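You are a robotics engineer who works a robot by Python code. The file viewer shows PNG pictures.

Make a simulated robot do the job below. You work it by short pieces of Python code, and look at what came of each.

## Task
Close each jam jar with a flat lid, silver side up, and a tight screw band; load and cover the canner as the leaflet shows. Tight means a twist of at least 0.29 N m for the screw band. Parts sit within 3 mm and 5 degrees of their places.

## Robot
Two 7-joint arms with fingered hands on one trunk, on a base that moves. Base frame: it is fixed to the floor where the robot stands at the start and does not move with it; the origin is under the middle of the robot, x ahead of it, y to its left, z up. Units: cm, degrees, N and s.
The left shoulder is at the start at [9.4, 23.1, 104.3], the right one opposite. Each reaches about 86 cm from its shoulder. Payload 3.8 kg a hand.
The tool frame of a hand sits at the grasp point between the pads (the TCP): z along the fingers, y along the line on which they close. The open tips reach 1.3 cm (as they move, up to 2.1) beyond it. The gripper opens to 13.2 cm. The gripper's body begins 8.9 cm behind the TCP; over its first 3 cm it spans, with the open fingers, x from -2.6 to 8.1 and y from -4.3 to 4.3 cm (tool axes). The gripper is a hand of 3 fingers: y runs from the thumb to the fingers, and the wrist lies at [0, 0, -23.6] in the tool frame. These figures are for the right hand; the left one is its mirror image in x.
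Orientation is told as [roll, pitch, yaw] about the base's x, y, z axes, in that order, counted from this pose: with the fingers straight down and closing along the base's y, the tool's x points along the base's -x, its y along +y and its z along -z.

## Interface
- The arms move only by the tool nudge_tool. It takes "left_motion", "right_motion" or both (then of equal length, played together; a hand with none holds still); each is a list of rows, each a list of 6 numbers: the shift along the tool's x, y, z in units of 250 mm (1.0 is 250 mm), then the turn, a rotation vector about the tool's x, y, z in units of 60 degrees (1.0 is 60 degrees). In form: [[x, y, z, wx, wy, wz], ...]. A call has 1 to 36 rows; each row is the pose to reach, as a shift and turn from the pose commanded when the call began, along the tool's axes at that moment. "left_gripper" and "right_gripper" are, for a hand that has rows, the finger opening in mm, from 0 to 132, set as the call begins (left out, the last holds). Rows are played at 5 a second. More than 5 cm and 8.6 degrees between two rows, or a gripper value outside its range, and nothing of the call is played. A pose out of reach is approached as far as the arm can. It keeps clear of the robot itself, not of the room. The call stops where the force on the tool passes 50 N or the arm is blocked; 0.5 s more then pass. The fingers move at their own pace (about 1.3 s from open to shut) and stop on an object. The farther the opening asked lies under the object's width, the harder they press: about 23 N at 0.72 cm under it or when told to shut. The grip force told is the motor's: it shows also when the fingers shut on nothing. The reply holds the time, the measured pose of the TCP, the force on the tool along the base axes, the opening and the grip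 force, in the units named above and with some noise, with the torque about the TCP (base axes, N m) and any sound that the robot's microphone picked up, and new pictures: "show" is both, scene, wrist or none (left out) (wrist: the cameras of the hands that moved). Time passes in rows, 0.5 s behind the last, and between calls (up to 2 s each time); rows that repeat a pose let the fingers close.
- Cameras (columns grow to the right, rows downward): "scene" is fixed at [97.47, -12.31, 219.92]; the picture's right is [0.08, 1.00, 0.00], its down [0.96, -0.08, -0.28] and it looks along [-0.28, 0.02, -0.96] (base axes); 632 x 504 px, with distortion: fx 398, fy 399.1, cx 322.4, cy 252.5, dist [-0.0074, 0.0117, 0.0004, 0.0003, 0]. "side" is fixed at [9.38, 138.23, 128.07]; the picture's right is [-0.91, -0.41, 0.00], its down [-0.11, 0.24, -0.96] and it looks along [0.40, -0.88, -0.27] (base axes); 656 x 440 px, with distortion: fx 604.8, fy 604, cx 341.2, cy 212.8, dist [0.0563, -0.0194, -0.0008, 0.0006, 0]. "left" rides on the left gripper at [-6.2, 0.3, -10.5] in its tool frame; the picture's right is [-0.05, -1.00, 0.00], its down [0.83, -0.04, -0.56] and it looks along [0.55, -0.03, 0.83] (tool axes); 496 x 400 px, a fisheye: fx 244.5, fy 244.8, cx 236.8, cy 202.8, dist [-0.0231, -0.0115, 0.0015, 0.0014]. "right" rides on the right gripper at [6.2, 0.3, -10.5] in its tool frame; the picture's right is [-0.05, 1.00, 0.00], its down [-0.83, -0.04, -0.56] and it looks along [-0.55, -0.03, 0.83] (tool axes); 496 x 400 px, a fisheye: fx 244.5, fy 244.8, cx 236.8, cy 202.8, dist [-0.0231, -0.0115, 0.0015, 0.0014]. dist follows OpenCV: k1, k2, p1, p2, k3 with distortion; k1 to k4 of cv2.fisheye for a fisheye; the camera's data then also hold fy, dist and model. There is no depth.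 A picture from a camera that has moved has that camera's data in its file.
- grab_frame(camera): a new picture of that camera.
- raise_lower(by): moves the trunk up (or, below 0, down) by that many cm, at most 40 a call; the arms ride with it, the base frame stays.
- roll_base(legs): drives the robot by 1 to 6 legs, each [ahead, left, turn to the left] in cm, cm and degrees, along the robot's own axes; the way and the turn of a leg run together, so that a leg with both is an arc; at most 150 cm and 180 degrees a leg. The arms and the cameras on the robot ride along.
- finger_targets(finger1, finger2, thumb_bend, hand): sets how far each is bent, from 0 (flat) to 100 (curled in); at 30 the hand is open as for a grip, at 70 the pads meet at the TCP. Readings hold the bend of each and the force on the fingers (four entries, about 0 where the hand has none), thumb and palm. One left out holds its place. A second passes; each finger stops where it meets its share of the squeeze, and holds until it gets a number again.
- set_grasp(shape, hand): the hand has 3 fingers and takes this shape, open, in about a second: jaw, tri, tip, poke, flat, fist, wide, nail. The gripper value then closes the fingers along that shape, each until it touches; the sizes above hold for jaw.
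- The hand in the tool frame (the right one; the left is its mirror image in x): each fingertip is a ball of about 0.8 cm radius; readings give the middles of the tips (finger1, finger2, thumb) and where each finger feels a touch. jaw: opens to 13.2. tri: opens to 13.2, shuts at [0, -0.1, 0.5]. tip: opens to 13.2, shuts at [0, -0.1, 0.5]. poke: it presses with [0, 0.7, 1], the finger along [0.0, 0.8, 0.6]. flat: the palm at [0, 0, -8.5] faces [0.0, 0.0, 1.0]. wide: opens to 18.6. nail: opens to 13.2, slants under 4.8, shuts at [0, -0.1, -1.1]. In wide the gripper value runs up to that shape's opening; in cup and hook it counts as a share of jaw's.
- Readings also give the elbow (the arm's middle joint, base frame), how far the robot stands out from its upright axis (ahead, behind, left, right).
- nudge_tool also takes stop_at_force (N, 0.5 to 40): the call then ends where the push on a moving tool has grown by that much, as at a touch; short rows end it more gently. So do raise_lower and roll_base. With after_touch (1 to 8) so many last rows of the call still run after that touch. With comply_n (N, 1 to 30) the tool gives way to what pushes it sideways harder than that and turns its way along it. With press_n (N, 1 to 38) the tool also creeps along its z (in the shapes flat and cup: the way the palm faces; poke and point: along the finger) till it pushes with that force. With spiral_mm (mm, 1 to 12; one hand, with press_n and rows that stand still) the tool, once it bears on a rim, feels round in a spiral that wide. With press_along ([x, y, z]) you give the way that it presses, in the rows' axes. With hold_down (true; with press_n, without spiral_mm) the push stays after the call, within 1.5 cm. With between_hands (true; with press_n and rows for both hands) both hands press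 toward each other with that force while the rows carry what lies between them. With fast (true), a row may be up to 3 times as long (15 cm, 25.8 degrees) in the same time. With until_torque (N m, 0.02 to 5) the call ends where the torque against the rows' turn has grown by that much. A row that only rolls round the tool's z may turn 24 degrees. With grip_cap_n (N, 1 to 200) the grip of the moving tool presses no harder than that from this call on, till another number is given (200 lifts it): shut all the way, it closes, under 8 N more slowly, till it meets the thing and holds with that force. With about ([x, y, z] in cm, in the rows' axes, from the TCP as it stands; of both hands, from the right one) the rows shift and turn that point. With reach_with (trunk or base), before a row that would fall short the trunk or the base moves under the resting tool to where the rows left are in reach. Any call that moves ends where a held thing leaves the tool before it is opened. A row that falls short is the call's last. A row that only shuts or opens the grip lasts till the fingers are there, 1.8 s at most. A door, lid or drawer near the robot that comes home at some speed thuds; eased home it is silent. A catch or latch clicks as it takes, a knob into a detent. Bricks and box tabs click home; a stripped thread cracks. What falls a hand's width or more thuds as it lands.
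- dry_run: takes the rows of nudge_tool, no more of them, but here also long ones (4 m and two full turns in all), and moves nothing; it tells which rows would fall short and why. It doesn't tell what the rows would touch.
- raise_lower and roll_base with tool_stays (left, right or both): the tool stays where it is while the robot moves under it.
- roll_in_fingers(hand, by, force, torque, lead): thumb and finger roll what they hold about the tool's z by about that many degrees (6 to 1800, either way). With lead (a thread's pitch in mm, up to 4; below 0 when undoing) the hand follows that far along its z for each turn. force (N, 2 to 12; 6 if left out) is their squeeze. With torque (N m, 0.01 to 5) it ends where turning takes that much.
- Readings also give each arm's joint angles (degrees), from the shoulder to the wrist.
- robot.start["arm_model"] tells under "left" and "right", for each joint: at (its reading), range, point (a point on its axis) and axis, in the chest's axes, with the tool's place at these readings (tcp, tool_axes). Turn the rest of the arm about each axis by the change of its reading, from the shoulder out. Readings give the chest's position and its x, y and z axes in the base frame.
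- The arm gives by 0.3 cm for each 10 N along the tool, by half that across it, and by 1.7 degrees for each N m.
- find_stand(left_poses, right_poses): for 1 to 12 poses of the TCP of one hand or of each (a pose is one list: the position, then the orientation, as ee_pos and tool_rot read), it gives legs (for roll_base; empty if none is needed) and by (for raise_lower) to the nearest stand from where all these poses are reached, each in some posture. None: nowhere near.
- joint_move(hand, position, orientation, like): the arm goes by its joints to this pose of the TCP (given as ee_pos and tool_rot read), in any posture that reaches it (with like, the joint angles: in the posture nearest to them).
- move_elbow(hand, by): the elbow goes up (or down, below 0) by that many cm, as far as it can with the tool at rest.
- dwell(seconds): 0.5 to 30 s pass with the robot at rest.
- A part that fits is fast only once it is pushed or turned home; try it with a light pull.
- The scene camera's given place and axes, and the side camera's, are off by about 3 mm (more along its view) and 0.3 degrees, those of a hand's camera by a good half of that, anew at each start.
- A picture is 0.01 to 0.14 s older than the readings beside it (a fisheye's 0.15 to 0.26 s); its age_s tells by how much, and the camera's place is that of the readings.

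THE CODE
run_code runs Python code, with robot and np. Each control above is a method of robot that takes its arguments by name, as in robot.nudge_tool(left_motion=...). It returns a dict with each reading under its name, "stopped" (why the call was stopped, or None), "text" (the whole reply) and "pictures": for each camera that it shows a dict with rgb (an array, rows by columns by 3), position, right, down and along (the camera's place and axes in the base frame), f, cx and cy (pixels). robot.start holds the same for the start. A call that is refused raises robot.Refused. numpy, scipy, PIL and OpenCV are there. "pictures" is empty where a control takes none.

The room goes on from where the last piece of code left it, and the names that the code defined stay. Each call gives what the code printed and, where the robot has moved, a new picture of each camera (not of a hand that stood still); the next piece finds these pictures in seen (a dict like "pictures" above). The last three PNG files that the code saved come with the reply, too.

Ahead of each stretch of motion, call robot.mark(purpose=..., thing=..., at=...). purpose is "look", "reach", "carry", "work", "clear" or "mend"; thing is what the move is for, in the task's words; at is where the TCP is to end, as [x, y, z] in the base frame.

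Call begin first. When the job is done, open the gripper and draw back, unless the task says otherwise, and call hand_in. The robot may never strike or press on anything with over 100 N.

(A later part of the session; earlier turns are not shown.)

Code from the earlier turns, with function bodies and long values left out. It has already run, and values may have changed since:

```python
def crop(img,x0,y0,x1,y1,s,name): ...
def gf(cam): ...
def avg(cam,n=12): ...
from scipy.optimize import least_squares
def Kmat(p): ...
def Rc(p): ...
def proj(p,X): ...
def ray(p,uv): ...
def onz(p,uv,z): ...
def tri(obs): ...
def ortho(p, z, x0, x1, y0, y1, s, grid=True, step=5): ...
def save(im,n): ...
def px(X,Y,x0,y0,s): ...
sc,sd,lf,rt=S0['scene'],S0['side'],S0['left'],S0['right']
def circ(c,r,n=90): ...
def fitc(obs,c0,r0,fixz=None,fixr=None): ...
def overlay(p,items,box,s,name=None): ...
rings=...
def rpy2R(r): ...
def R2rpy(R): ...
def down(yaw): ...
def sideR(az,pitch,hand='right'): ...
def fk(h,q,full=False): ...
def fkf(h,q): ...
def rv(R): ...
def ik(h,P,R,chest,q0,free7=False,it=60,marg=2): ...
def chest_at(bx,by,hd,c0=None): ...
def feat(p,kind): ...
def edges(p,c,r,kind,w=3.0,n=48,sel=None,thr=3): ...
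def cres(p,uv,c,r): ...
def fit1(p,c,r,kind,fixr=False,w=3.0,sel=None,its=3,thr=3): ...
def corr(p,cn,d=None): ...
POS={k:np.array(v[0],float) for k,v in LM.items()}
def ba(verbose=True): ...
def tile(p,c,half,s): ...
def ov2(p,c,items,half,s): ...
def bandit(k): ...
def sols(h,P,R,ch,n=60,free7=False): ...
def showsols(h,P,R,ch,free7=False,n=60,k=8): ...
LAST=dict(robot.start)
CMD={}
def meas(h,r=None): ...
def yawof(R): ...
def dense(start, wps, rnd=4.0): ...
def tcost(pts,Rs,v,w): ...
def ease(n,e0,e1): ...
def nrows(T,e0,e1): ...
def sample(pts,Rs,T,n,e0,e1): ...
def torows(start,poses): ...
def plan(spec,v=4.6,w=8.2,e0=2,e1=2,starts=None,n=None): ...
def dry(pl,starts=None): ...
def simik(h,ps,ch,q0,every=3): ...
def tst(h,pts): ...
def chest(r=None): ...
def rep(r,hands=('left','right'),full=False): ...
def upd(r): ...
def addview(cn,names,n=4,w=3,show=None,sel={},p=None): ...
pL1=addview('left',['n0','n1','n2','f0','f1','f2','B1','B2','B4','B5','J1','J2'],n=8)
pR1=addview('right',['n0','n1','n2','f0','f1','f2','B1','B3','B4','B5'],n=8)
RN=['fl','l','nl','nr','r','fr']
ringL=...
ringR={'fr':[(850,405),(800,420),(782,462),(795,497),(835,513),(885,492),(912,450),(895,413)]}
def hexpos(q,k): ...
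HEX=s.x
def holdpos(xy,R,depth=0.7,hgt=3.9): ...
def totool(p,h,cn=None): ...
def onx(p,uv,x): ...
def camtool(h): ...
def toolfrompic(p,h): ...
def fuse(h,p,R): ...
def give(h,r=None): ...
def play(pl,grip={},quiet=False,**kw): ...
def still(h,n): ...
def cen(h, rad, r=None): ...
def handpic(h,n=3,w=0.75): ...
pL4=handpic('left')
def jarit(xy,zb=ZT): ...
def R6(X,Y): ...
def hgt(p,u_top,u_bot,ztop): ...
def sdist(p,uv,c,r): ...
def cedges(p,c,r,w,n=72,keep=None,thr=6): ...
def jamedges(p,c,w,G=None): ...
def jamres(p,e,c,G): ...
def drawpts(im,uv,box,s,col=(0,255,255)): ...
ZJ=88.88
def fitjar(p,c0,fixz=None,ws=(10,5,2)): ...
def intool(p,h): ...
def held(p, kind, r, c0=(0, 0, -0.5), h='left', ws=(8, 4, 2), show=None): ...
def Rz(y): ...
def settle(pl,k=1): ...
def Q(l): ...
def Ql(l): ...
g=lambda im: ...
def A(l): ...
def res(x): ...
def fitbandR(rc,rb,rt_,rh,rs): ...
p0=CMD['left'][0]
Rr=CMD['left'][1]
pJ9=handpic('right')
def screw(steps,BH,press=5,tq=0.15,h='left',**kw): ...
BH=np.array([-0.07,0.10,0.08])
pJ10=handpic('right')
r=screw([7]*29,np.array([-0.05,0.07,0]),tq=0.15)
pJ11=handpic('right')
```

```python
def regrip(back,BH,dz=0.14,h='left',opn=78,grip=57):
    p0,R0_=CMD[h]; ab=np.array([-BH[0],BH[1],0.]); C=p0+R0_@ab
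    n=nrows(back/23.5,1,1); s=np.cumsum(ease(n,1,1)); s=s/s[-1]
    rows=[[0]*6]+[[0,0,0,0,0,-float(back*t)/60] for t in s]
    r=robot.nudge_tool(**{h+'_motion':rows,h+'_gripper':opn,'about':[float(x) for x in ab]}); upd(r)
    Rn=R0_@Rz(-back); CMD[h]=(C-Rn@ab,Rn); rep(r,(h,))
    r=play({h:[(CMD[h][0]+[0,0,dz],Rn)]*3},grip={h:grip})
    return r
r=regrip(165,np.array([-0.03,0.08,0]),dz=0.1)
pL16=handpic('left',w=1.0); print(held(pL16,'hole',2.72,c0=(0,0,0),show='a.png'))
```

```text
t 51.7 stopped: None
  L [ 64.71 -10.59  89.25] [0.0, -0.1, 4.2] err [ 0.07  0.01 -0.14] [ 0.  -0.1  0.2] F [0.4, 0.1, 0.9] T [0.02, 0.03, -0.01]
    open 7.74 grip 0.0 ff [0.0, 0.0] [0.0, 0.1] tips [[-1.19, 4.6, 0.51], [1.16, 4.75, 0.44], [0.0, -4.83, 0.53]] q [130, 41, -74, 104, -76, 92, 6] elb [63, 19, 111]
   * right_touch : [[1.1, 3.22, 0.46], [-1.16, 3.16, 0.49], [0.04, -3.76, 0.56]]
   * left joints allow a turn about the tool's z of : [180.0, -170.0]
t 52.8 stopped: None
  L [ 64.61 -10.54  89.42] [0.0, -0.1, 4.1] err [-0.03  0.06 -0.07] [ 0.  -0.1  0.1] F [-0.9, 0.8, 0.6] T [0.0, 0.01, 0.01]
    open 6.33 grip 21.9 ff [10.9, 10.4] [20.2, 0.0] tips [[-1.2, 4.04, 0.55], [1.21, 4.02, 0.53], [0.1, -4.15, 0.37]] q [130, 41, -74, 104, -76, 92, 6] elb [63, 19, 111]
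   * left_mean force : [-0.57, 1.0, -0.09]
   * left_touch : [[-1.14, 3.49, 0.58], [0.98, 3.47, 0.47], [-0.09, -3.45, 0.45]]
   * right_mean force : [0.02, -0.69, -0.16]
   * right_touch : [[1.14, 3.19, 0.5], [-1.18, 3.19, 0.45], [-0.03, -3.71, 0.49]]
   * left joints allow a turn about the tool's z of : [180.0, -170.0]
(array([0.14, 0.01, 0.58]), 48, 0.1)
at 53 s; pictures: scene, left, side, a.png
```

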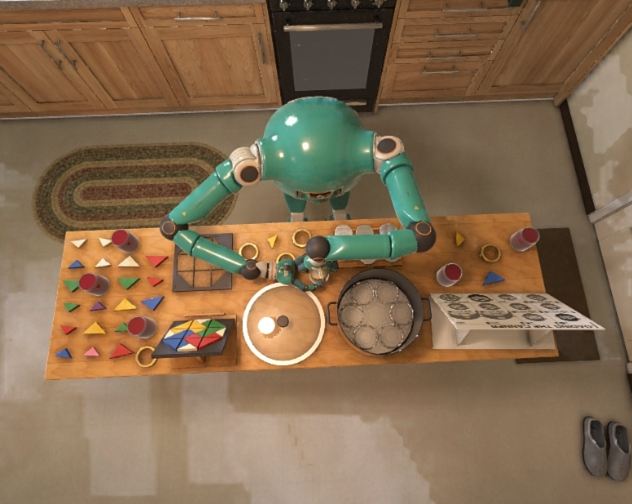

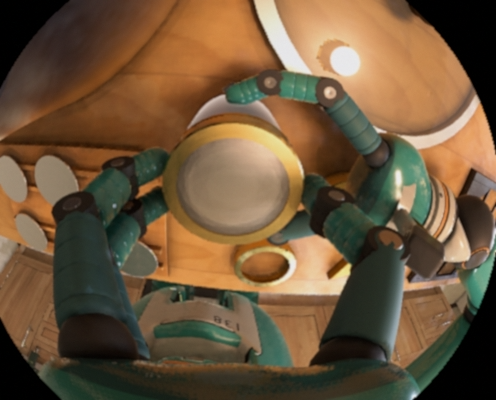

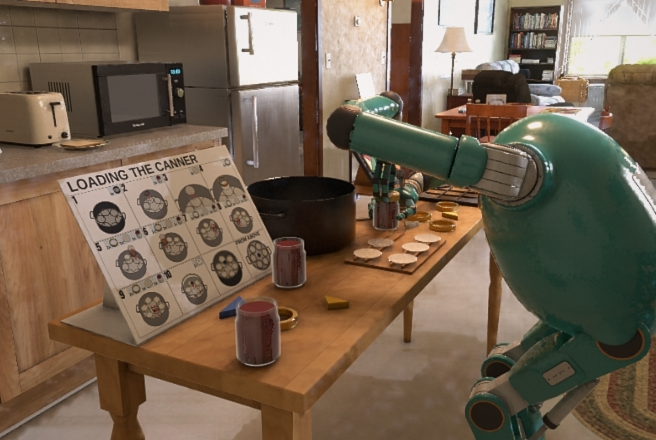

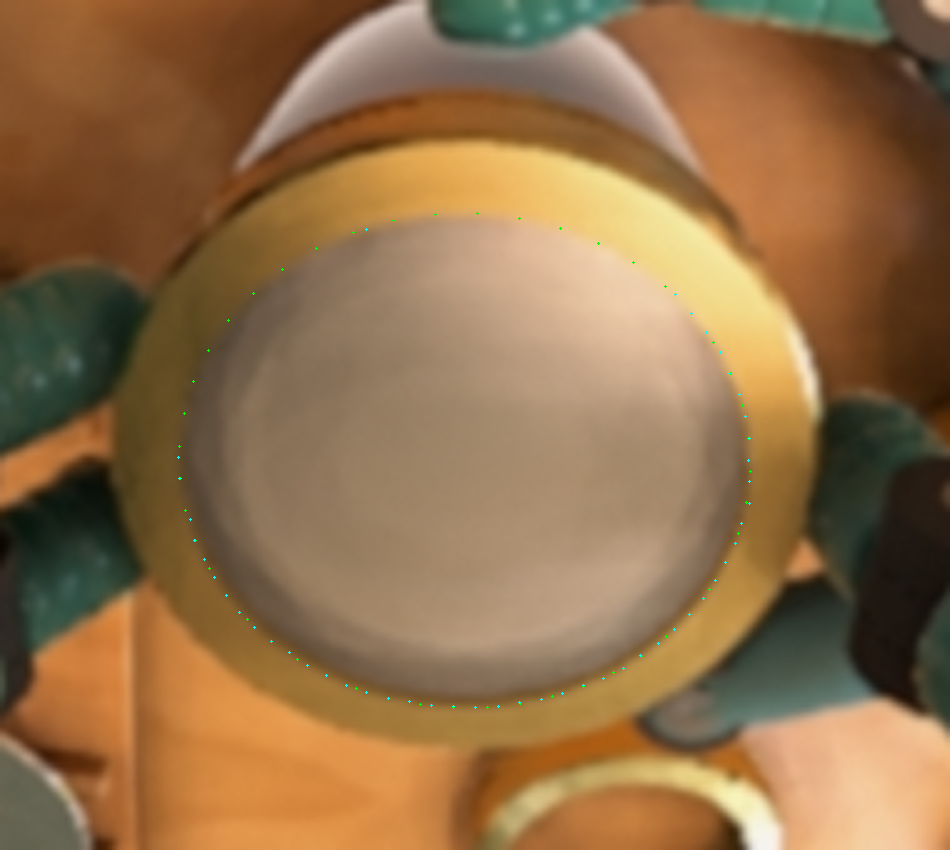

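```python
BH=np.array([0.02,0.03,0.4])
r=screw([4.5]*36,BH,press=4,tq=0.25)
```

```text
turned 154.9
t 60.5 stopped: stopped in row 36 (left hand): the torque grew by the amount asked; the commanded pose is now the measured one
  L [ 64.69 -10.53  88.99] [0.0, -0.2, -150.9] err [ 0.04 -0.02  0.03] [-0.1  0.2  0.1] F [0.1, 0.2, 1.0] T [-0.02, -0.01, 0.08]
    open 6.3 grip 19.0 ff [10.0, 10.3] [20.1, 0.1] tips [[-1.19, 3.89, 0.45], [1.22, 3.93, 0.44], [-0.02, -4.15, 0.33]] q [122, 38, -63, 104, -82, 102, -147] elb [64, 19, 106]
  R [ 64.87 -10.69  83.51] [1.0, 77.9, -94.7] err [ 0.04 -0.   -0.01] [-0.  -0.  -0.5] F [1.6, 0.0, 0.3] T [-0.02, 0.01, -0.1]
    open 6.29 grip 16.6 ff [7.8, 8.3] [15.2, 0.0] tips [[1.2, 3.71, 0.51], [-1.25, 3.69, 0.56], [0.01, -4.33, 0.41]] q [63, 74, -48, 124, 141, -22, 14] elb [47, -59, 93]
   * left_touch : [[-1.18, 3.43, 0.47], [1.01, 3.42, 0.58], [-0.13, -3.53, 0.45]]
   * right_touch : [[1.07, 3.27, 0.48], [-1.28, 3.17, 0.55], [0.0, -3.69, 0.47]]
   * left joints allow a turn about the tool's z of : [20.0, -340.0]
['stopped in row 36 (left hand): the torque grew by the amount asked; the commanded pose is now the measured one']
at 60 s; pictures: scene, left, side
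```

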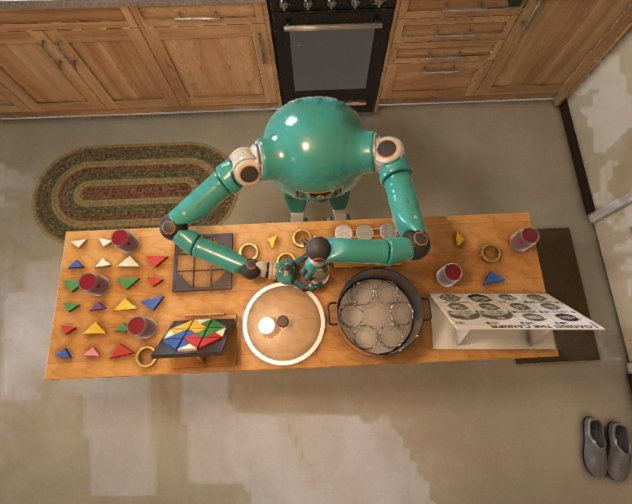

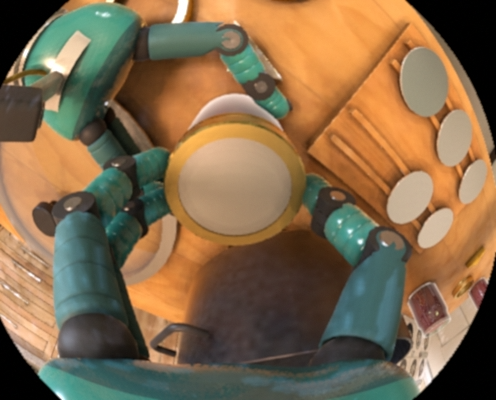

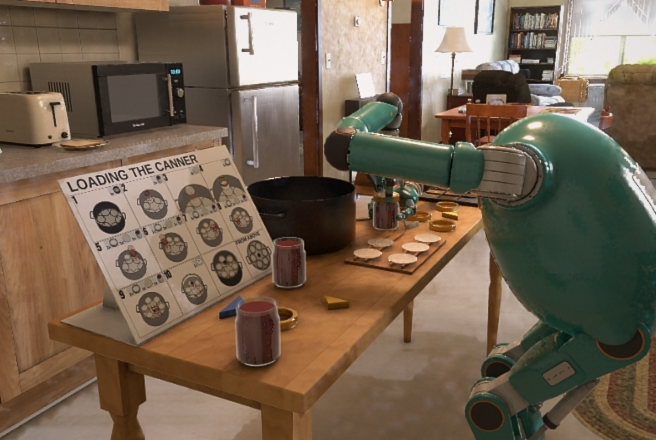

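```python
r=screw([1.3,1.3,1.3,0,0],BH,press=None,tq=0.45)
```

```text
turned 3.2
t 62.3 stopped: None
  L [ 64.67 -10.57  88.98] [0.1, 0.0, -154.2] err [ 0.01 -0.06  0.05] [-0.1 -0.   0.7] F [1.8, -0.2, 1.7] T [-0.01, 0.01, 0.45]
    open 6.3 grip 19.3 ff [9.8, 11.6] [18.8, 0.0] tips [[-1.18, 4.11, 0.55], [1.22, 3.93, 0.44], [0.02, -4.11, 0.43]] q [125, 39, -66, 104, -80, 99, -151] elb [63, 19, 107]
  R [ 64.93 -10.82  83.52] [1.1, 78.0, -95.3] err [ 0.1  -0.13  0.  ] [ 0.1 -0.1 -1.2] F [-0.4, 0.0, -0.2] T [0.04, 0.03, -0.42]
    open 6.29 grip 15.6 ff [7.6, 7.6] [15.6, 0.1] tips [[1.2, 3.71, 0.51], [-1.25, 3.69, 0.56], [0.01, -4.33, 0.41]] q [64, 75, -48, 125, 140, -21, 15] elb [47, -59, 93]
   * left_mean force : [1.36, -0.48, 1.31]
   * left_touch : [[-1.04, 3.4, 0.51], [1.03, 3.33, 0.52], [-0.18, -3.63, 0.41]]
   * right_mean force : [-0.22, -0.09, 0.09]
   * right_touch : [[1.09, 3.07, 0.45], [-1.21, 3.25, 0.55], [0.04, -3.68, 0.43]]
   * left joints allow a turn about the tool's z of : [20.0, -350.0]
[]
at 62 s; pictures: scene, left, side
```

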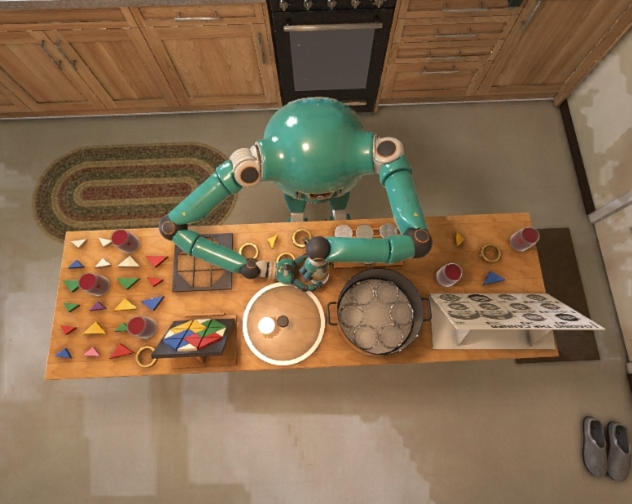

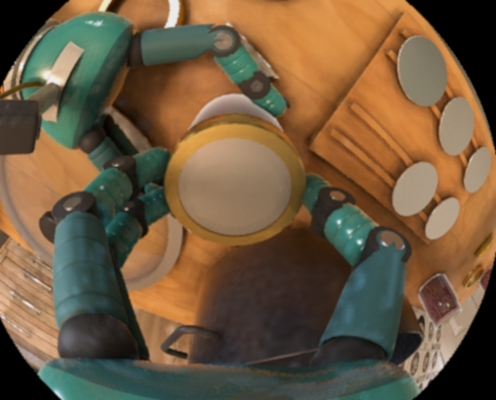

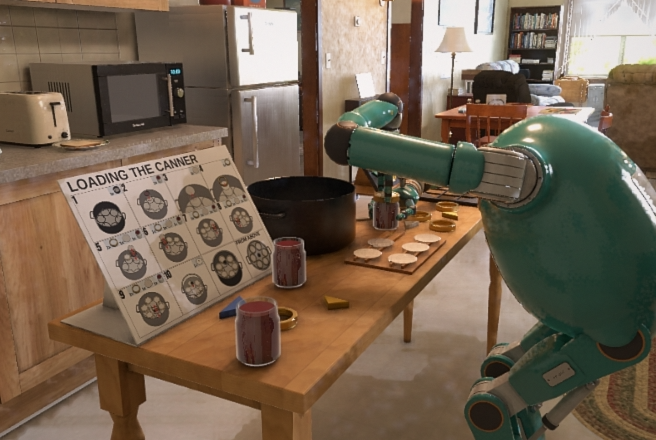

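```python
def refit_hex(extra=[]):
    global HEX
    ro=[(corr(sc,'scene'),k,np.array([px(a,b,315,255,10) for a,b in v])) for k,v in rings.items()]
    ro+=[(corr(pL1,'left'),k,np.array([px(a,b,180,0,6) for a,b in v])) for k,v in ringL.items()]
    ro+=[(corr(pR1,'right'),k,np.array([px(a,b,120,130,4) for a,b in v])) for k,v in ringR.items()]
    s=least_squares(lambda q:np.concatenate([cres(p,uv,hexpos(q,k),q[5]) for p,k,uv in ro+extra]),HEX,loss='soft_l1',f_scale=.4); HEX=s.x; print('hex',HEX)
refit_hex()
c=hexpos(HEX,'fl'); JH=np.array([-0.03,0.0,0]); t=c-Rz(28)@JH
robot.mark(purpose='clear',thing='jam jar',at=[float(x) for x in CMD['right'][0]])
r=play({'right':still('right',1)},grip={'right':96},quiet=True)
robot.mark(purpose='carry',thing='jam jar',at=[float(t[0]),float(t[1]),90.0])
p0=CMD['left'][0]; y0=yawof(CMD['left'][1]); print(p0,y0)
pl=settle(plan({'left':[([p0[0],p0[1],93],0,2),([p0[0]+0.5,p0[1]+0.5,105],None,4),([77,3.5,104.8],None,5),([t[0],t[1],98],28-y0,3),([t[0],t[1],94.3],0)]},v=4.2,e0=2,e1=3))
print(dry(pl).split('\n')[0],len(pl['left']))
for p,R in pl['left']: print(p,round(yawof(R)),round(np.linalg.norm(p[:2]-HEX[:2]),1))
```

```text
hex [80.73  8.01  8.56 -2.19 83.96  3.94]
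[ 64.66 -10.55  88.91] -154.93311984135377
every row is in reach 28
[ 64.66 -10.55  90.28] -155 24.6
[ 64.68 -10.53  93.02] -155 24.5
[ 64.74 -10.47  94.95] -147 24.4
[ 64.82 -10.39  96.87] -139 24.3
[ 64.9  -10.31  98.8 ] -131 24.2
[ 64.98 -10.23 100.73] -123 24.1
[ 65.2   -9.99 102.63] -115 23.8
[ 65.93  -9.16 104.18] -106 22.7
[ 67.1   -7.83 104.89] -98 20.9
[ 68.37  -6.38 104.95] -90 19.0
[ 69.64  -4.92 104.92] -82 17.0
[ 70.91  -3.47 104.9 ] -74 15.1
[ 72.18  -2.01 104.88] -66 13.2
[ 73.45  -0.56 104.86] -58 11.2
[ 74.74   0.88 104.79] -50 9.3
[ 76.07   2.26 104.55] -42 7.4
[ 77.43   3.57 104.15] -34 5.5
[ 78.82   4.79 103.59] -26 3.8
[ 80.21   5.91 102.87] -18 2.2
[ 81.61   6.96 102.04] -10 1.4
[ 83.     8.01 101.2 ] -2 2.3
[ 84.39   9.05 100.37] 6 3.8
[85.78 10.1  99.53] 14 5.5
[87.11 11.1  98.55] 23 7.1
[87.91 11.7  97.31] 28 8.1
[88.33 12.02 95.33] 28 8.6
[88.34 12.02 94.3 ] 28 8.6
[88.34 12.02 94.3 ] 28 8.6
at 64 s; pictures: scene, right, side
```

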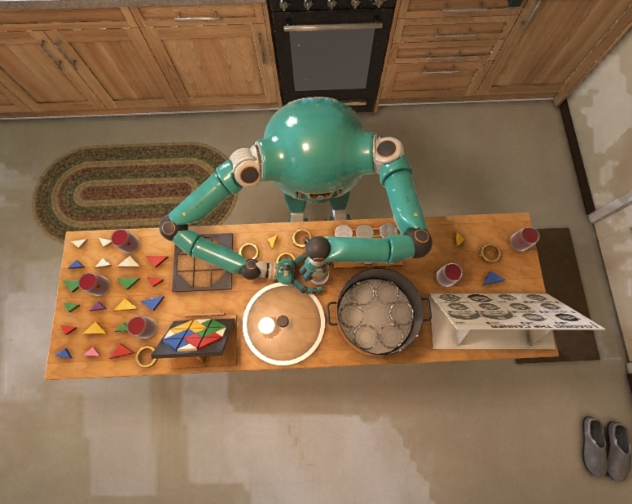

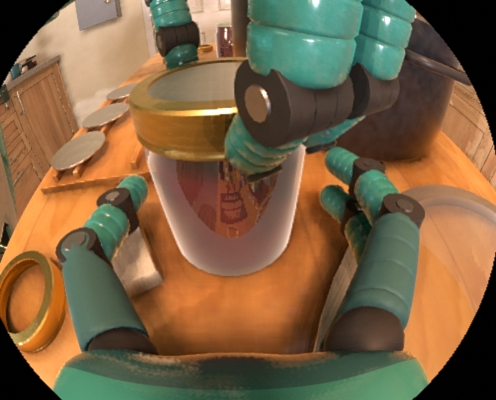

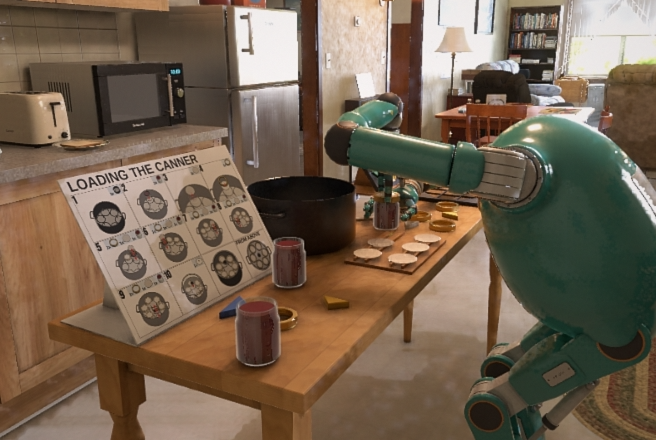

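```python
r=play(pl)
pC1=handpic('left',n=6,w=0.6)
lc=corr(pC1,'left')
pp=dict(lc); pp['rgb']=g(lc['rgb'])
overlay(pp,[(hexpos(HEX,k),HEX[5]) for k in RN],(80,30,400,300),4.5,'a.png');
```

```text
t 69.8 stopped: None
  L [88.34 12.19 94.29] [-0.2, -0.2, 27.8] err [ 0.    0.17 -0.01] [-0.1 -0.3 -0.2] F [0.0, -0.3, -4.7] T [-0.04, -0.01, 0.0]
    open 6.31 grip 19.5 ff [9.6, 9.7] [19.1, 0.0] tips [[-1.15, 3.9, 0.57], [1.22, 3.93, 0.44], [-0.04, -4.17, 0.44]] q [137, 51, -94, 50, -70, 96, -34] elb [61, 24, 114]
   * left_touch : [[-1.1, 3.4, 0.52], [0.9, 3.44, 0.47], [-0.12, -3.6, 0.4]]
   * left joints allow a turn about the tool's z of : [140.0, -210.0]
at 70 s; pictures: scene, left, side, a.png
```

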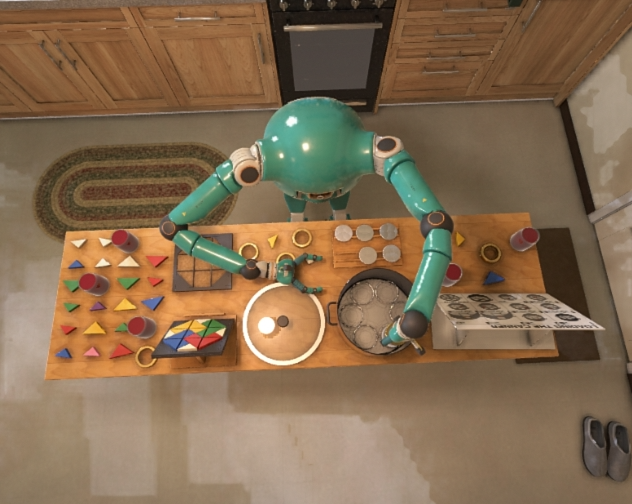

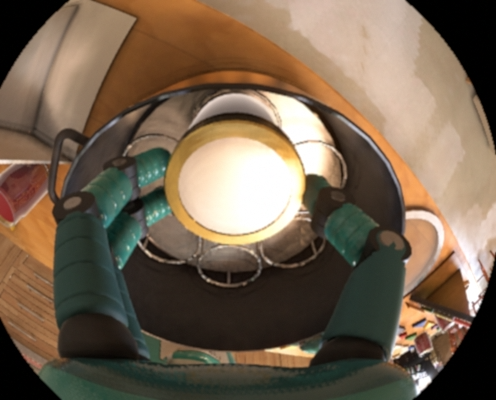

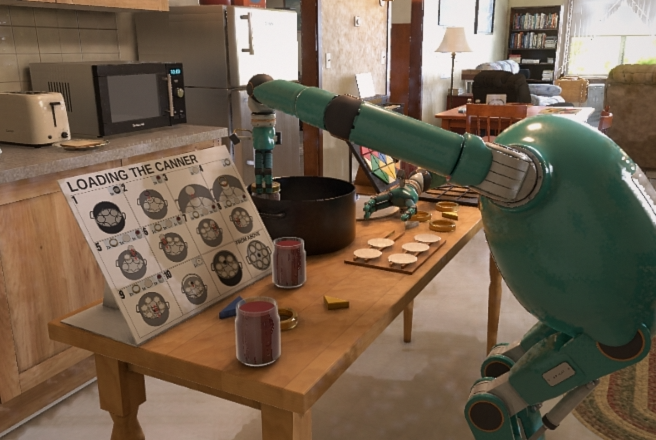

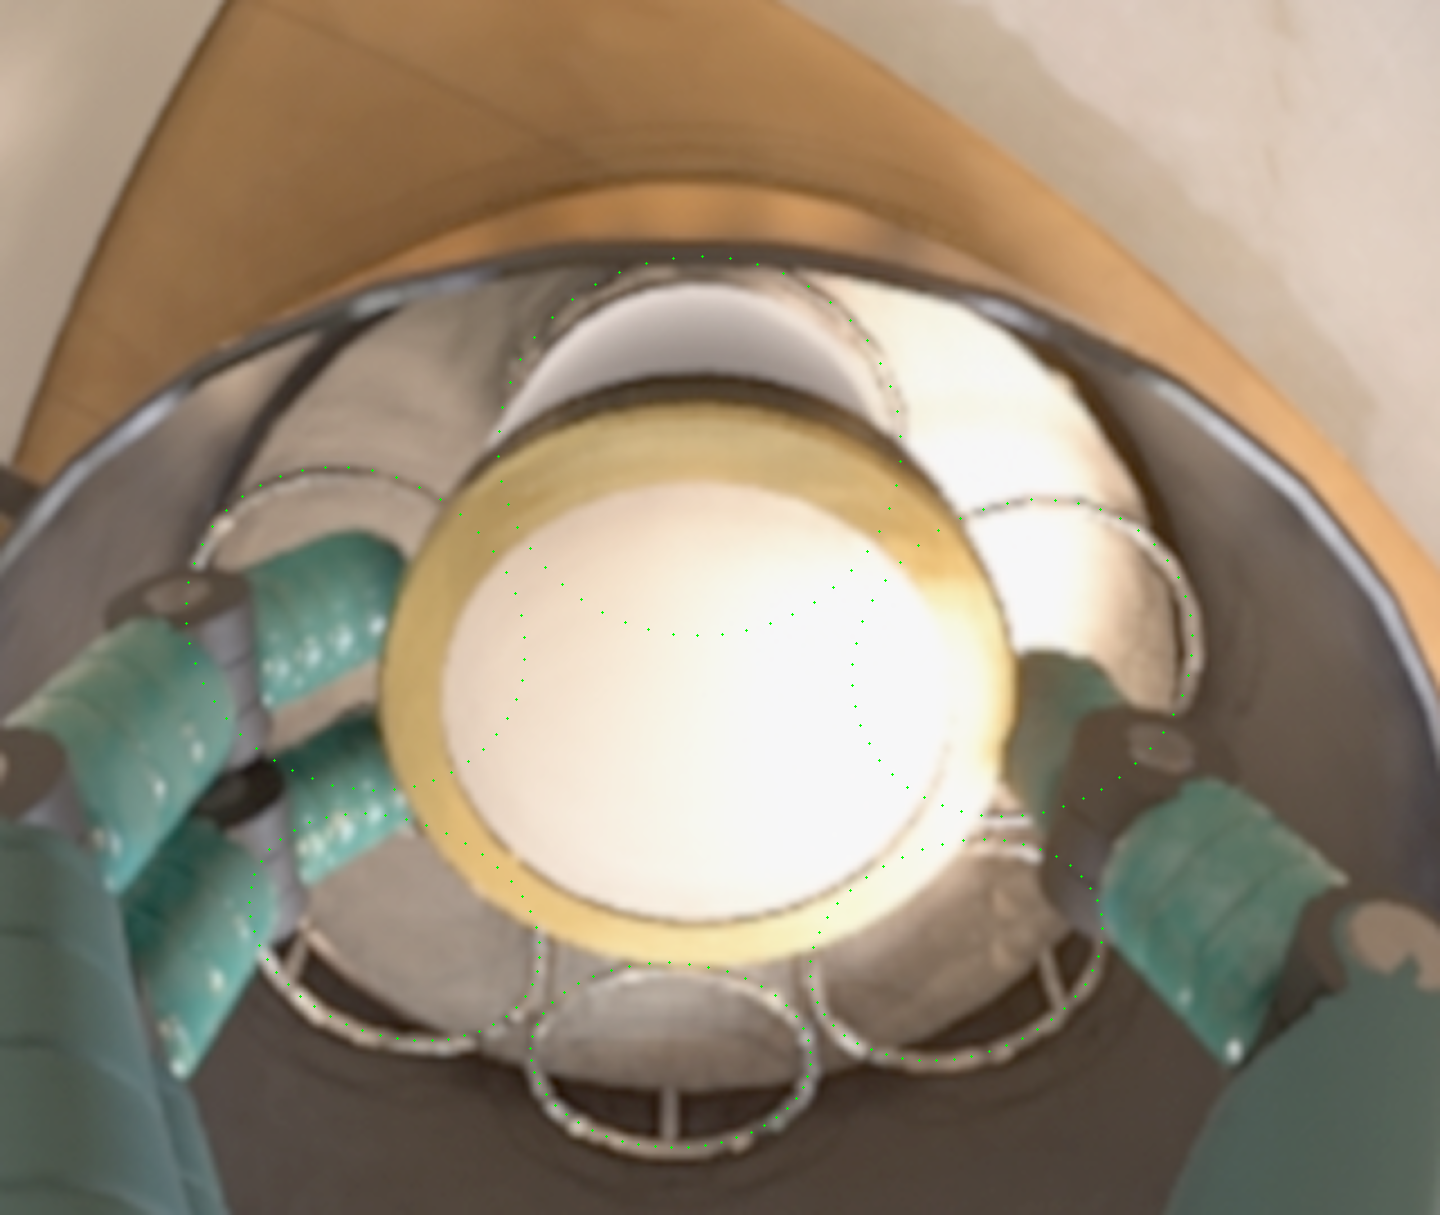

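```python
def C_(l): return np.array([px(a,b,80,30,4.5) for a,b in l])
rp={'l':[(200,565),(222,520),(270,482),(335,469),(400,480),(440,500)],'fr':[(970,517),(1050,500),(1120,514),(1170,560),(1197,640),(1183,705),(1000,822)],
'nl':[(265,960),(320,1015),(420,1047),(500,1030),(540,990),(541,940)],'nr':[(535,1065),(575,1125),(670,1153),(760,1133),(812,1075),(790,1010),(730,975),(620,975),(555,1020)],
'r':[(810,970),(825,1020),(860,1053),(940,1066),(1030,1043),(1085,995),(1103,940),(1030,855)],'fl':[(515,370),(560,312),(620,275),(810,280),(870,335),(903,410)]}
def hexfit(lc,rp,f=C_):
    s=least_squares(lambda d:np.r_[np.concatenate([cres(lc,f(v),hexpos(HEX,k)+d,HEX[5]) for k,v in rp.items()]),d[2]/0.5],[0,0,0],loss='soft_l1',f_scale=.4); return s.x,np.sqrt(np.mean(s.fun**2))
d,e=hexfit(lc,rp); print(d,e,pC1['tool'][0])
s=least_squares(lambda q:np.concatenate([cres(lc,C_(v),hexpos(q,k),q[5]) for k,v in rp.items()]+[[(q[2]-8.58)/.03]]),HEX); print(s.x, hexpos(s.x,'fl'))
def footfit(p,pts,zb):
    q=intool(p,'left'); s=least_squares(lambda x:cres(q,pts,np.r_[x,zb+0.3],3.47),[0,0]); return s.x,np.abs(s.fun).max()
foot=C_([(505,420),(550,352),(620,302),(700,284),(780,305),(850,362),(890,430)])
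print(footfit(pC1,foot[1:-1],-8.97))
q=intool(pC1,'left')
hp_=C_([(441,700),(470,590),(560,515),(700,480),(830,510),(920,590),(955,700),(900,850),(810,905),(700,926),(570,900),(480,825)])
print(least_squares(lambda x:cres(q,hp_,x,2.72),[0,0,0.4]).x)
qq=intool(pL4,'left'); print(footfit(pL4,np.array([px(a-748,b,150,80,4.4) for a,b in [(1120,65),(1020,100),(965,160),(1220,100),(1275,165)]]),-8.2), fitjar(qq,[0,0,.7]))
```

```text
[ 0.05 -0.07  0.22] 0.6314457031243322 [88.35 12.11 94.19]
[80.72  7.9   8.58 -2.13 84.09  3.97] [88.31 11.91 84.09]
(array([0., 0.]), np.float64(0.5403413957921069))
[ 0.22 -0.09  0.64]
(array([-0.15,  0.02]), np.float64(2.1336560170064764)) (array([-0.08, -0.06,  0.73]), (41, 12), 0.1)
at 70 s; pictures: none, as the robot has not moved
```

```python
p0,Rr=CMD['left']; t=p0+[0.0,-0.17,0]
zs=np.r_[94.0,np.arange(93.6,90.6,-0.5),np.arange(90.7,89.0,-0.2)]
r=play({'left':[(np.array([t[0],t[1],z]),Rr) for z in zs]},stop_at_force=4)
print(CMD['left'][0])
```

```text
t 73.1 stopped: stopped in row 14 (left hand): the force on the tool changed by as much as was asked; the commanded pose now lies on the row's line, as far along as the tool got
  L [88.4  11.94 90.15] [0.0, 0.2, 27.8] err [0.06 0.05 1.05] [-0.1  0.2 -0.2] F [0.3, 0.0, -1.6] T [-0.04, 0.02, 0.01]
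    open 6.29 grip 19.9 ff [9.7, 9.8] [19.0, 0.1] tips [[-1.15, 3.9, 0.57], [1.22, 3.93, 0.44], [-0.04, -4.17, 0.44]] q [133, 51, -94, 54, -70, 92, -32] elb [61, 24, 112]
   * left_touch : [[-1.12, 3.42, 0.49], [1.0, 3.41, 0.47], [-0.09, -3.59, 0.38]]
   * left joints allow a turn about the tool's z of : [140.0, -210.0]
[88.4  11.94 90.2 ]
at 73 s; pictures: scene, left, side
```

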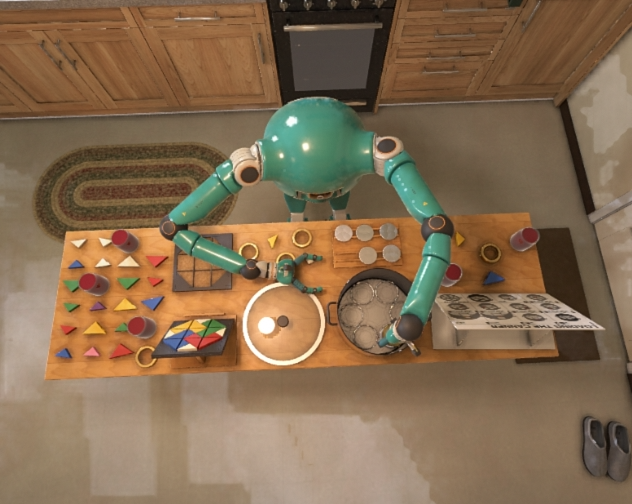

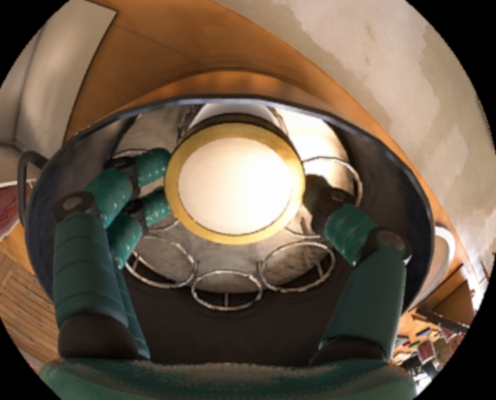

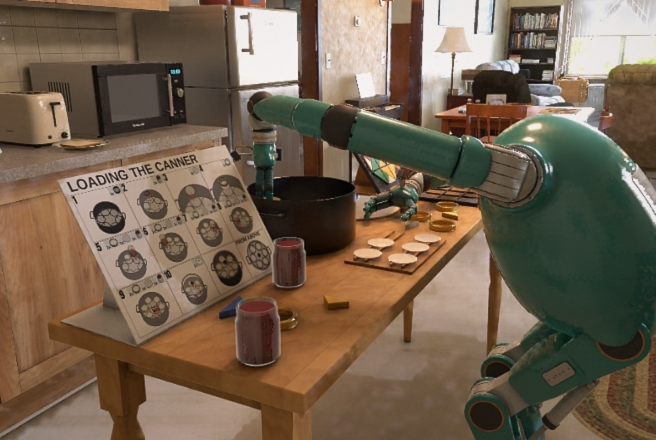

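```python
print('leaflet top corner',tri([(corr(sc,'scene'),px(590,517,310,200,4)),(corr(sd,'side'),px(876,48,50,135,5))])[0], 'bottom',onz(corr(sc,'scene'),px(478,374,310,200,4),80.2))
robot.mark(purpose='clear',thing='jam jar',at=[88.4,11.9,96])
r=play({'left':still('left',1)},grip={'left':71},quiet=True)
p0=CMD['left'][0]; c=POS['J2']
robot.mark(purpose='reach',thing='jam jar',at=[float(c[0]),float(c[1]),88.3])
pl=settle(plan({'left':[([p0[0],p0[1],97.5],0,3.5),([71,15,97],None,7),([c[0],c[1],96],down(0),2.5),([c[0],c[1],91.8],down(0))]},e1=2))
print(dry(pl).split('\n')[0],len(pl['left']))
k=3
r=play({'left':pl['left'][:k]},quiet=True) if False else None
r=play(pl)
pL17=handpic('left'); print(fitjar(corr(pL17,'left'),np.r_[c[:2],ZJ]), fitjar(corr(pL17,'left'),np.r_[c[:2],ZJ],fixz=ZJ))
ps=avg('scene',8); crop(ps['rgb'],315,255,445,365,8,'a.png')
```

```text
leaflet top corner [ 89.45  26.94 106.5 ] bottom [[74.46 28.3  80.2 ]]
every row is in reach 13
t 77.0 stopped: None
  L [69.22 35.07 91.54] [0.0, 0.0, 0.0] err [ 0.17  0.01 -0.26] [0. 0. 0.] F [0.4, -0.2, 0.4] T [0.0, 0.0, -0.03]
    open 7.11 grip 0.1 ff [0.0, 0.0] [0.0, 0.0] tips [[-1.22, 4.29, 0.65], [1.17, 4.3, 0.53], [0.02, -4.61, 0.37]] q [129, 104, -87, 100, -74, 95, -65] elb [41, 45, 112]
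   * left joints allow a turn about the tool's z of : [100.0, -230.0]
(array([68.83, 35.13, 88.7 ]), (37, 0), 0.08) (array([68.84, 35.13, 88.72]), (37, 0), 0.09)
at 77 s; pictures: scene, left, side, a.png
```

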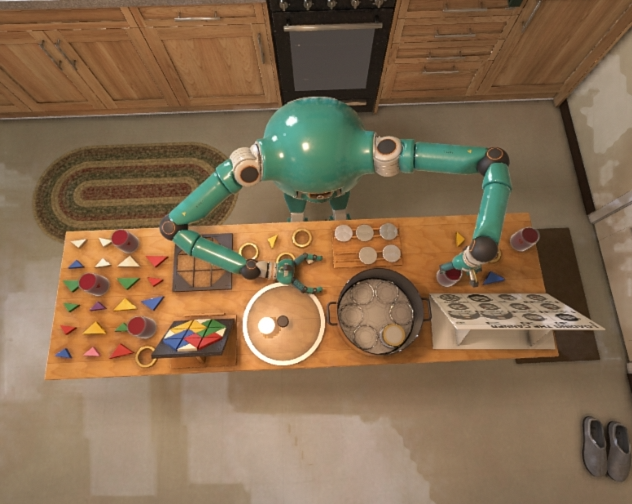

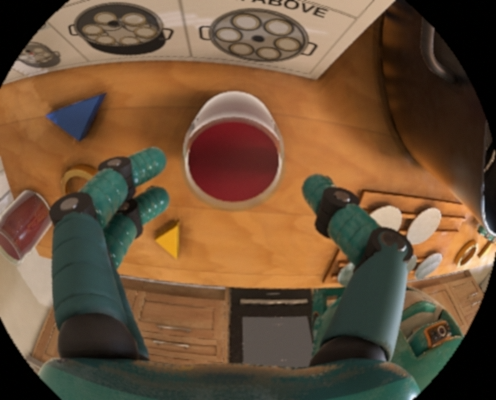

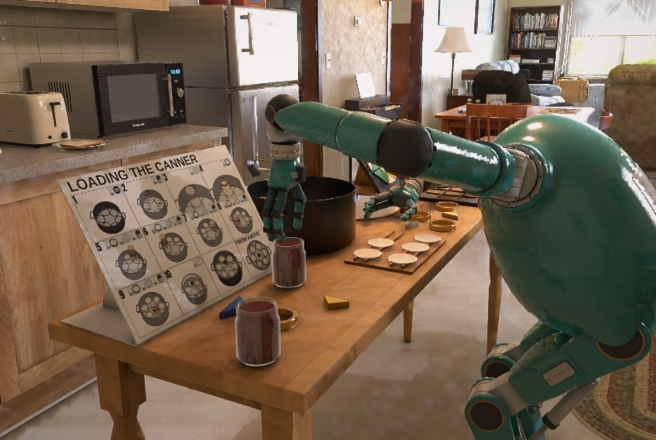

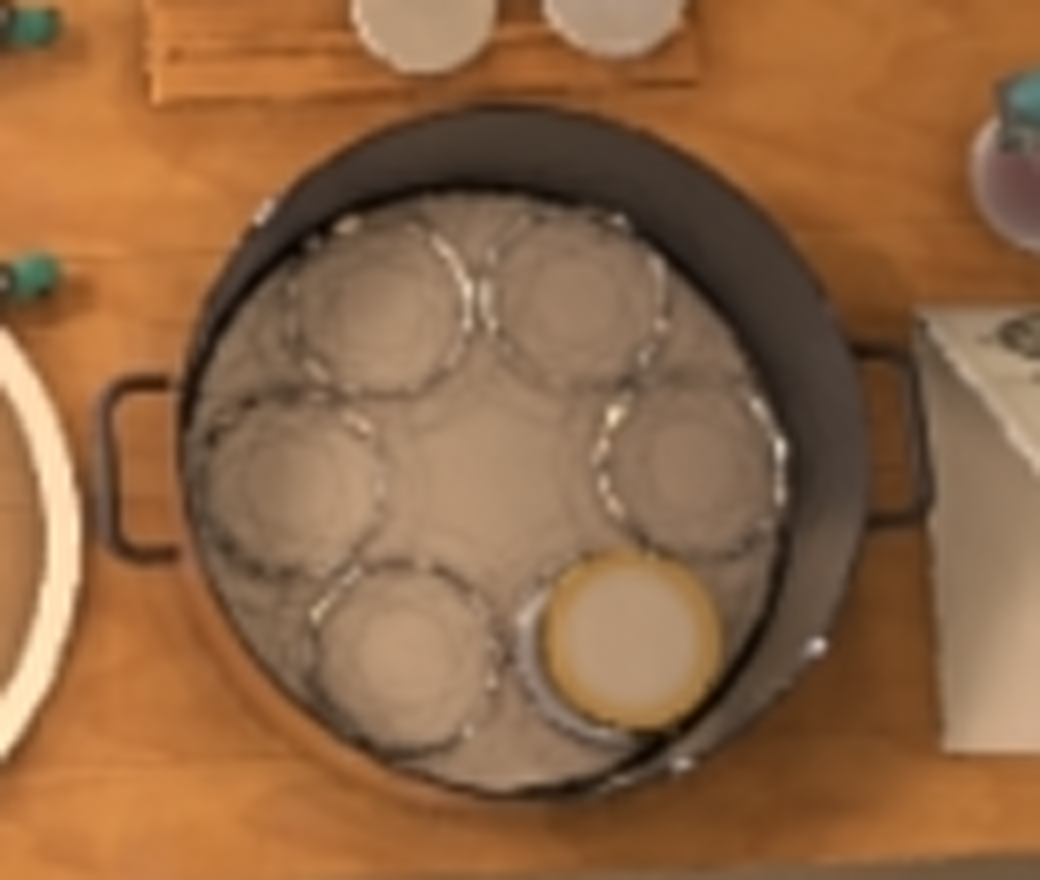

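```python
W=np.array([64.66,-10.5])
def gripjar(c,z=88.25):
    Rr=CMD['left'][1]
    r=play(plan({'left':[([c[0],c[1],z],Rr)]},v=2.0,e0=1,e1=1),grip={'left':78},quiet=True)
    r=play({'left':still('left',1)},grip={'left':50})
    p=handpic('left',w=1.0); f=fitjar(intool(p,'left'),[0,0,0.7]); print('jar in hand',f); return f[0]
JH=gripjar([68.95,35.1])
```

```text
t 79.3 stopped: None
  L [69.08 35.14 88.26] [0.0, -0.1, 0.1] err [0.09 0.03 0.  ] [ 0.  -0.1  0.1] F [-0.8, -0.8, -0.8] T [0.0, -0.01, 0.01]
    open 5.53 grip 18.4 ff [9.7, 9.7] [19.6, 0.1] tips [[-1.21, 3.65, 0.56], [1.15, 3.68, 0.48], [0.01, -3.59, 0.43]] q [125, 105, -89, 103, -75, 90, -65] elb [41, 45, 111]
   * left_mean force : [-0.24, -0.39, 0.15]
   * left_touch : [[-0.98, 3.12, 0.57], [0.88, 3.11, 0.51], [0.01, -3.06, 0.43]]
   * right_mean force : [0.08, 0.23, -0.15]
   * left joints allow a turn about the tool's z of : [100.0, -230.0]
jar in hand (array([-0.05,  0.04,  0.67]), (41, 11), 0.09)
at 79 s; pictures: scene, left, side
```

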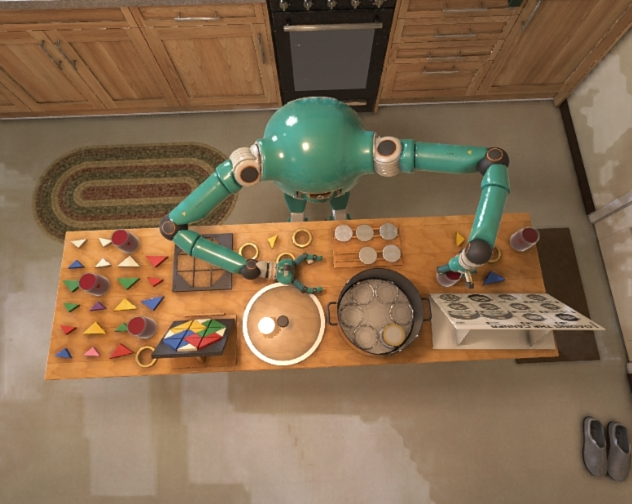

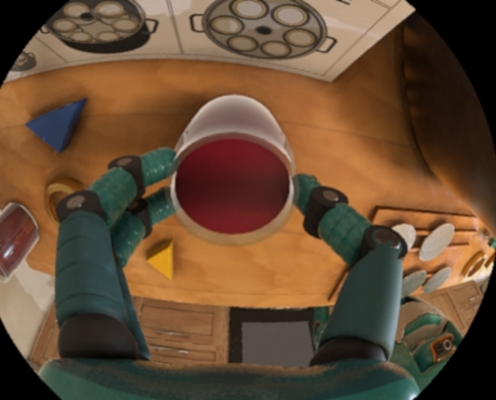

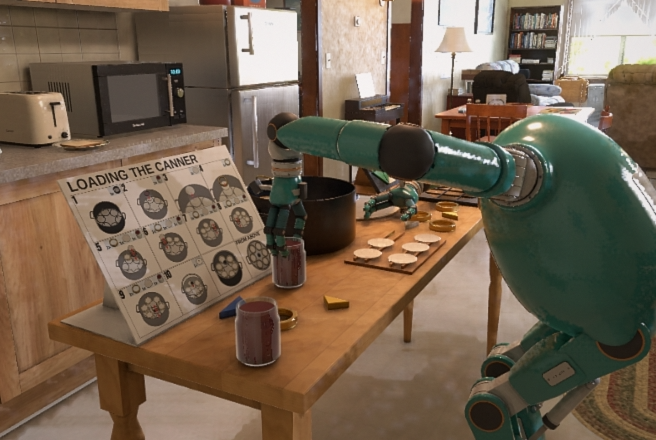

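```python
def setjar(via,JH,z):
    t=W-JH[:2]; p0=CMD['left'][0]
    robot.mark(purpose='carry',thing='jam jar',at=[float(t[0]),float(t[1]),z])
    pl=plan({'left':[([p0[0],p0[1],z+4.5],None,3)]+via+[([t[0],t[1],97],None,3.5),([t[0],t[1],z+0.6],down(0))]},v=4.2,e0=3,e1=3)
    pl['left']+=[(np.r_[t,z+0.2],down(0)),(np.r_[t,z-0.02],down(0))]
    d=dry(pl).split('\n')[0]; print(d,len(pl['left'])); assert d.startswith('every')
    return play(pl)
def tolid(k,yaw,via=[],opn=76):
    c=POS[k]; p0=CMD['left'][0]
    robot.mark(purpose='reach',thing='flat lid',at=[float(c[0]),float(c[1]),82.33])
    pl=settle(plan({'left':[([p0[0],p0[1],92.5],0,2.5)]+via+[([c[0],c[1],90],None,3.5),([c[0],c[1],84.5],down(yaw))],'right':[(CMD['right'][0],CMD['right'][1])]},v=4.2))
    d=dry({'left':pl['left']}).split('\n')[0]; print(d,len(pl['left'])); assert d.startswith('every')
    return play(pl,grip={'left':opn,'right':57})
def fit3(p,c0,r,kind,ws=(8,4,2),sel=None):
    c=np.array(c0,float)
    for w in ws:
        uv=edges(p,c,r,kind,w,n=72,sel=sel,thr=1.5)
        s=least_squares(lambda x:cres(p,uv,x,r),c,loss='cauchy',f_scale=0.3); c=s.x
    return c,len(uv),round(float(np.median(np.abs(s.fun))),2)
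r=setjar([([59.5,14,95],None,9)],JH,88.25)
if not r['stopped'] and abs(LAST['left_wrist_force'][2])<5:
    robot.mark(purpose='clear',thing='jam jar',at=[float(W[0]),float(W[1]),92.5])
    r=play({'left':still('left',1)},grip={'left':76},quiet=True)
    pa=handpic('left'); print('jar',fitjar(corr(pa,'left'),np.r_[W,ZJ]))
    r=tolid('f1',62)
    pb=handpic('left'); print('lid',fit3(corr(pb,'left'),POS['f1'],3.27,'lid'),POS['f1'],pb['tool'][0])
```

```text
every row is in reach 19
t 83.4 stopped: None
  L [ 64.6  -10.57  88.18] [0.0, 0.0, 0.0] err [-0.11 -0.03 -0.05] [0. 0. 0.] F [-1.0, -0.2, -4.2] T [0.0, -0.01, 0.02]
    open 5.57 grip 17.0 ff [9.0, 8.4] [16.6, 0.1] tips [[-1.21, 3.65, 0.56], [1.15, 3.68, 0.48], [0.01, -3.59, 0.43]] q [138, 43, -85, 104, -71, 83, 0] elb [62, 19, 115]
   * left_touch : [[-1.08, 3.06, 0.55], [0.9, 3.13, 0.51], [-0.04, -2.99, 0.4]]
   * left joints allow a turn about the tool's z of : [170.0, -190.0]
jar (array([ 64.68, -10.54,  88.85]), (41, 11), 0.1)
every row is in reach 12
t 87.4 stopped: None
  L [58.91  7.63 84.51] [0.0, 0.0, 61.7] err [-0.18 -0.08  0.01] [-0.  -0.  -0.3] F [0.7, 0.0, -0.1] T [-0.03, 0.0, 0.01]
    open 7.53 grip 0.1 ff [0.1, 0.1] [0.0, 0.0] tips [[-1.24, 4.59, 0.52], [1.18, 4.61, 0.48], [0.0, -4.77, 0.43]] q [138, 77, -95, 136, -75, 76, 56] elb [53, 36, 115]
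  R [ 64.91 -10.8   83.52] [1.1, 77.8, -94.5] err [ 0.02 -0.03 -0.  ] [-0.1 -0.  -0.3] F [0.6, 0.2, 0.1] T [-0.01, 0.02, -0.02]
    open 6.26 grip 18.6 ff [9.0, 9.6] [18.0, 0.0] tips [[1.18, 3.62, 0.52], [-1.2, 3.55, 0.51], [-0.02, -4.41, 0.38]] q [64, 74, -48, 124, 141, -22, 15] elb [47, -59, 93]
   * right_touch : [[1.03, 3.14, 0.52], [-1.23, 3.1, 0.46], [0.1, -3.78, 0.51]]
   * left joints allow a turn about the tool's z of : [230.0, -120.0]
   * right joints allow a turn about the tool's z of : [170.0, -210.0]
lid (array([59.21,  7.68, 81.92]), 72, 0.1) [59.09  7.71 81.86] [59.06  7.64 84.46]
at 87 s; pictures: scene, right, left, side
```

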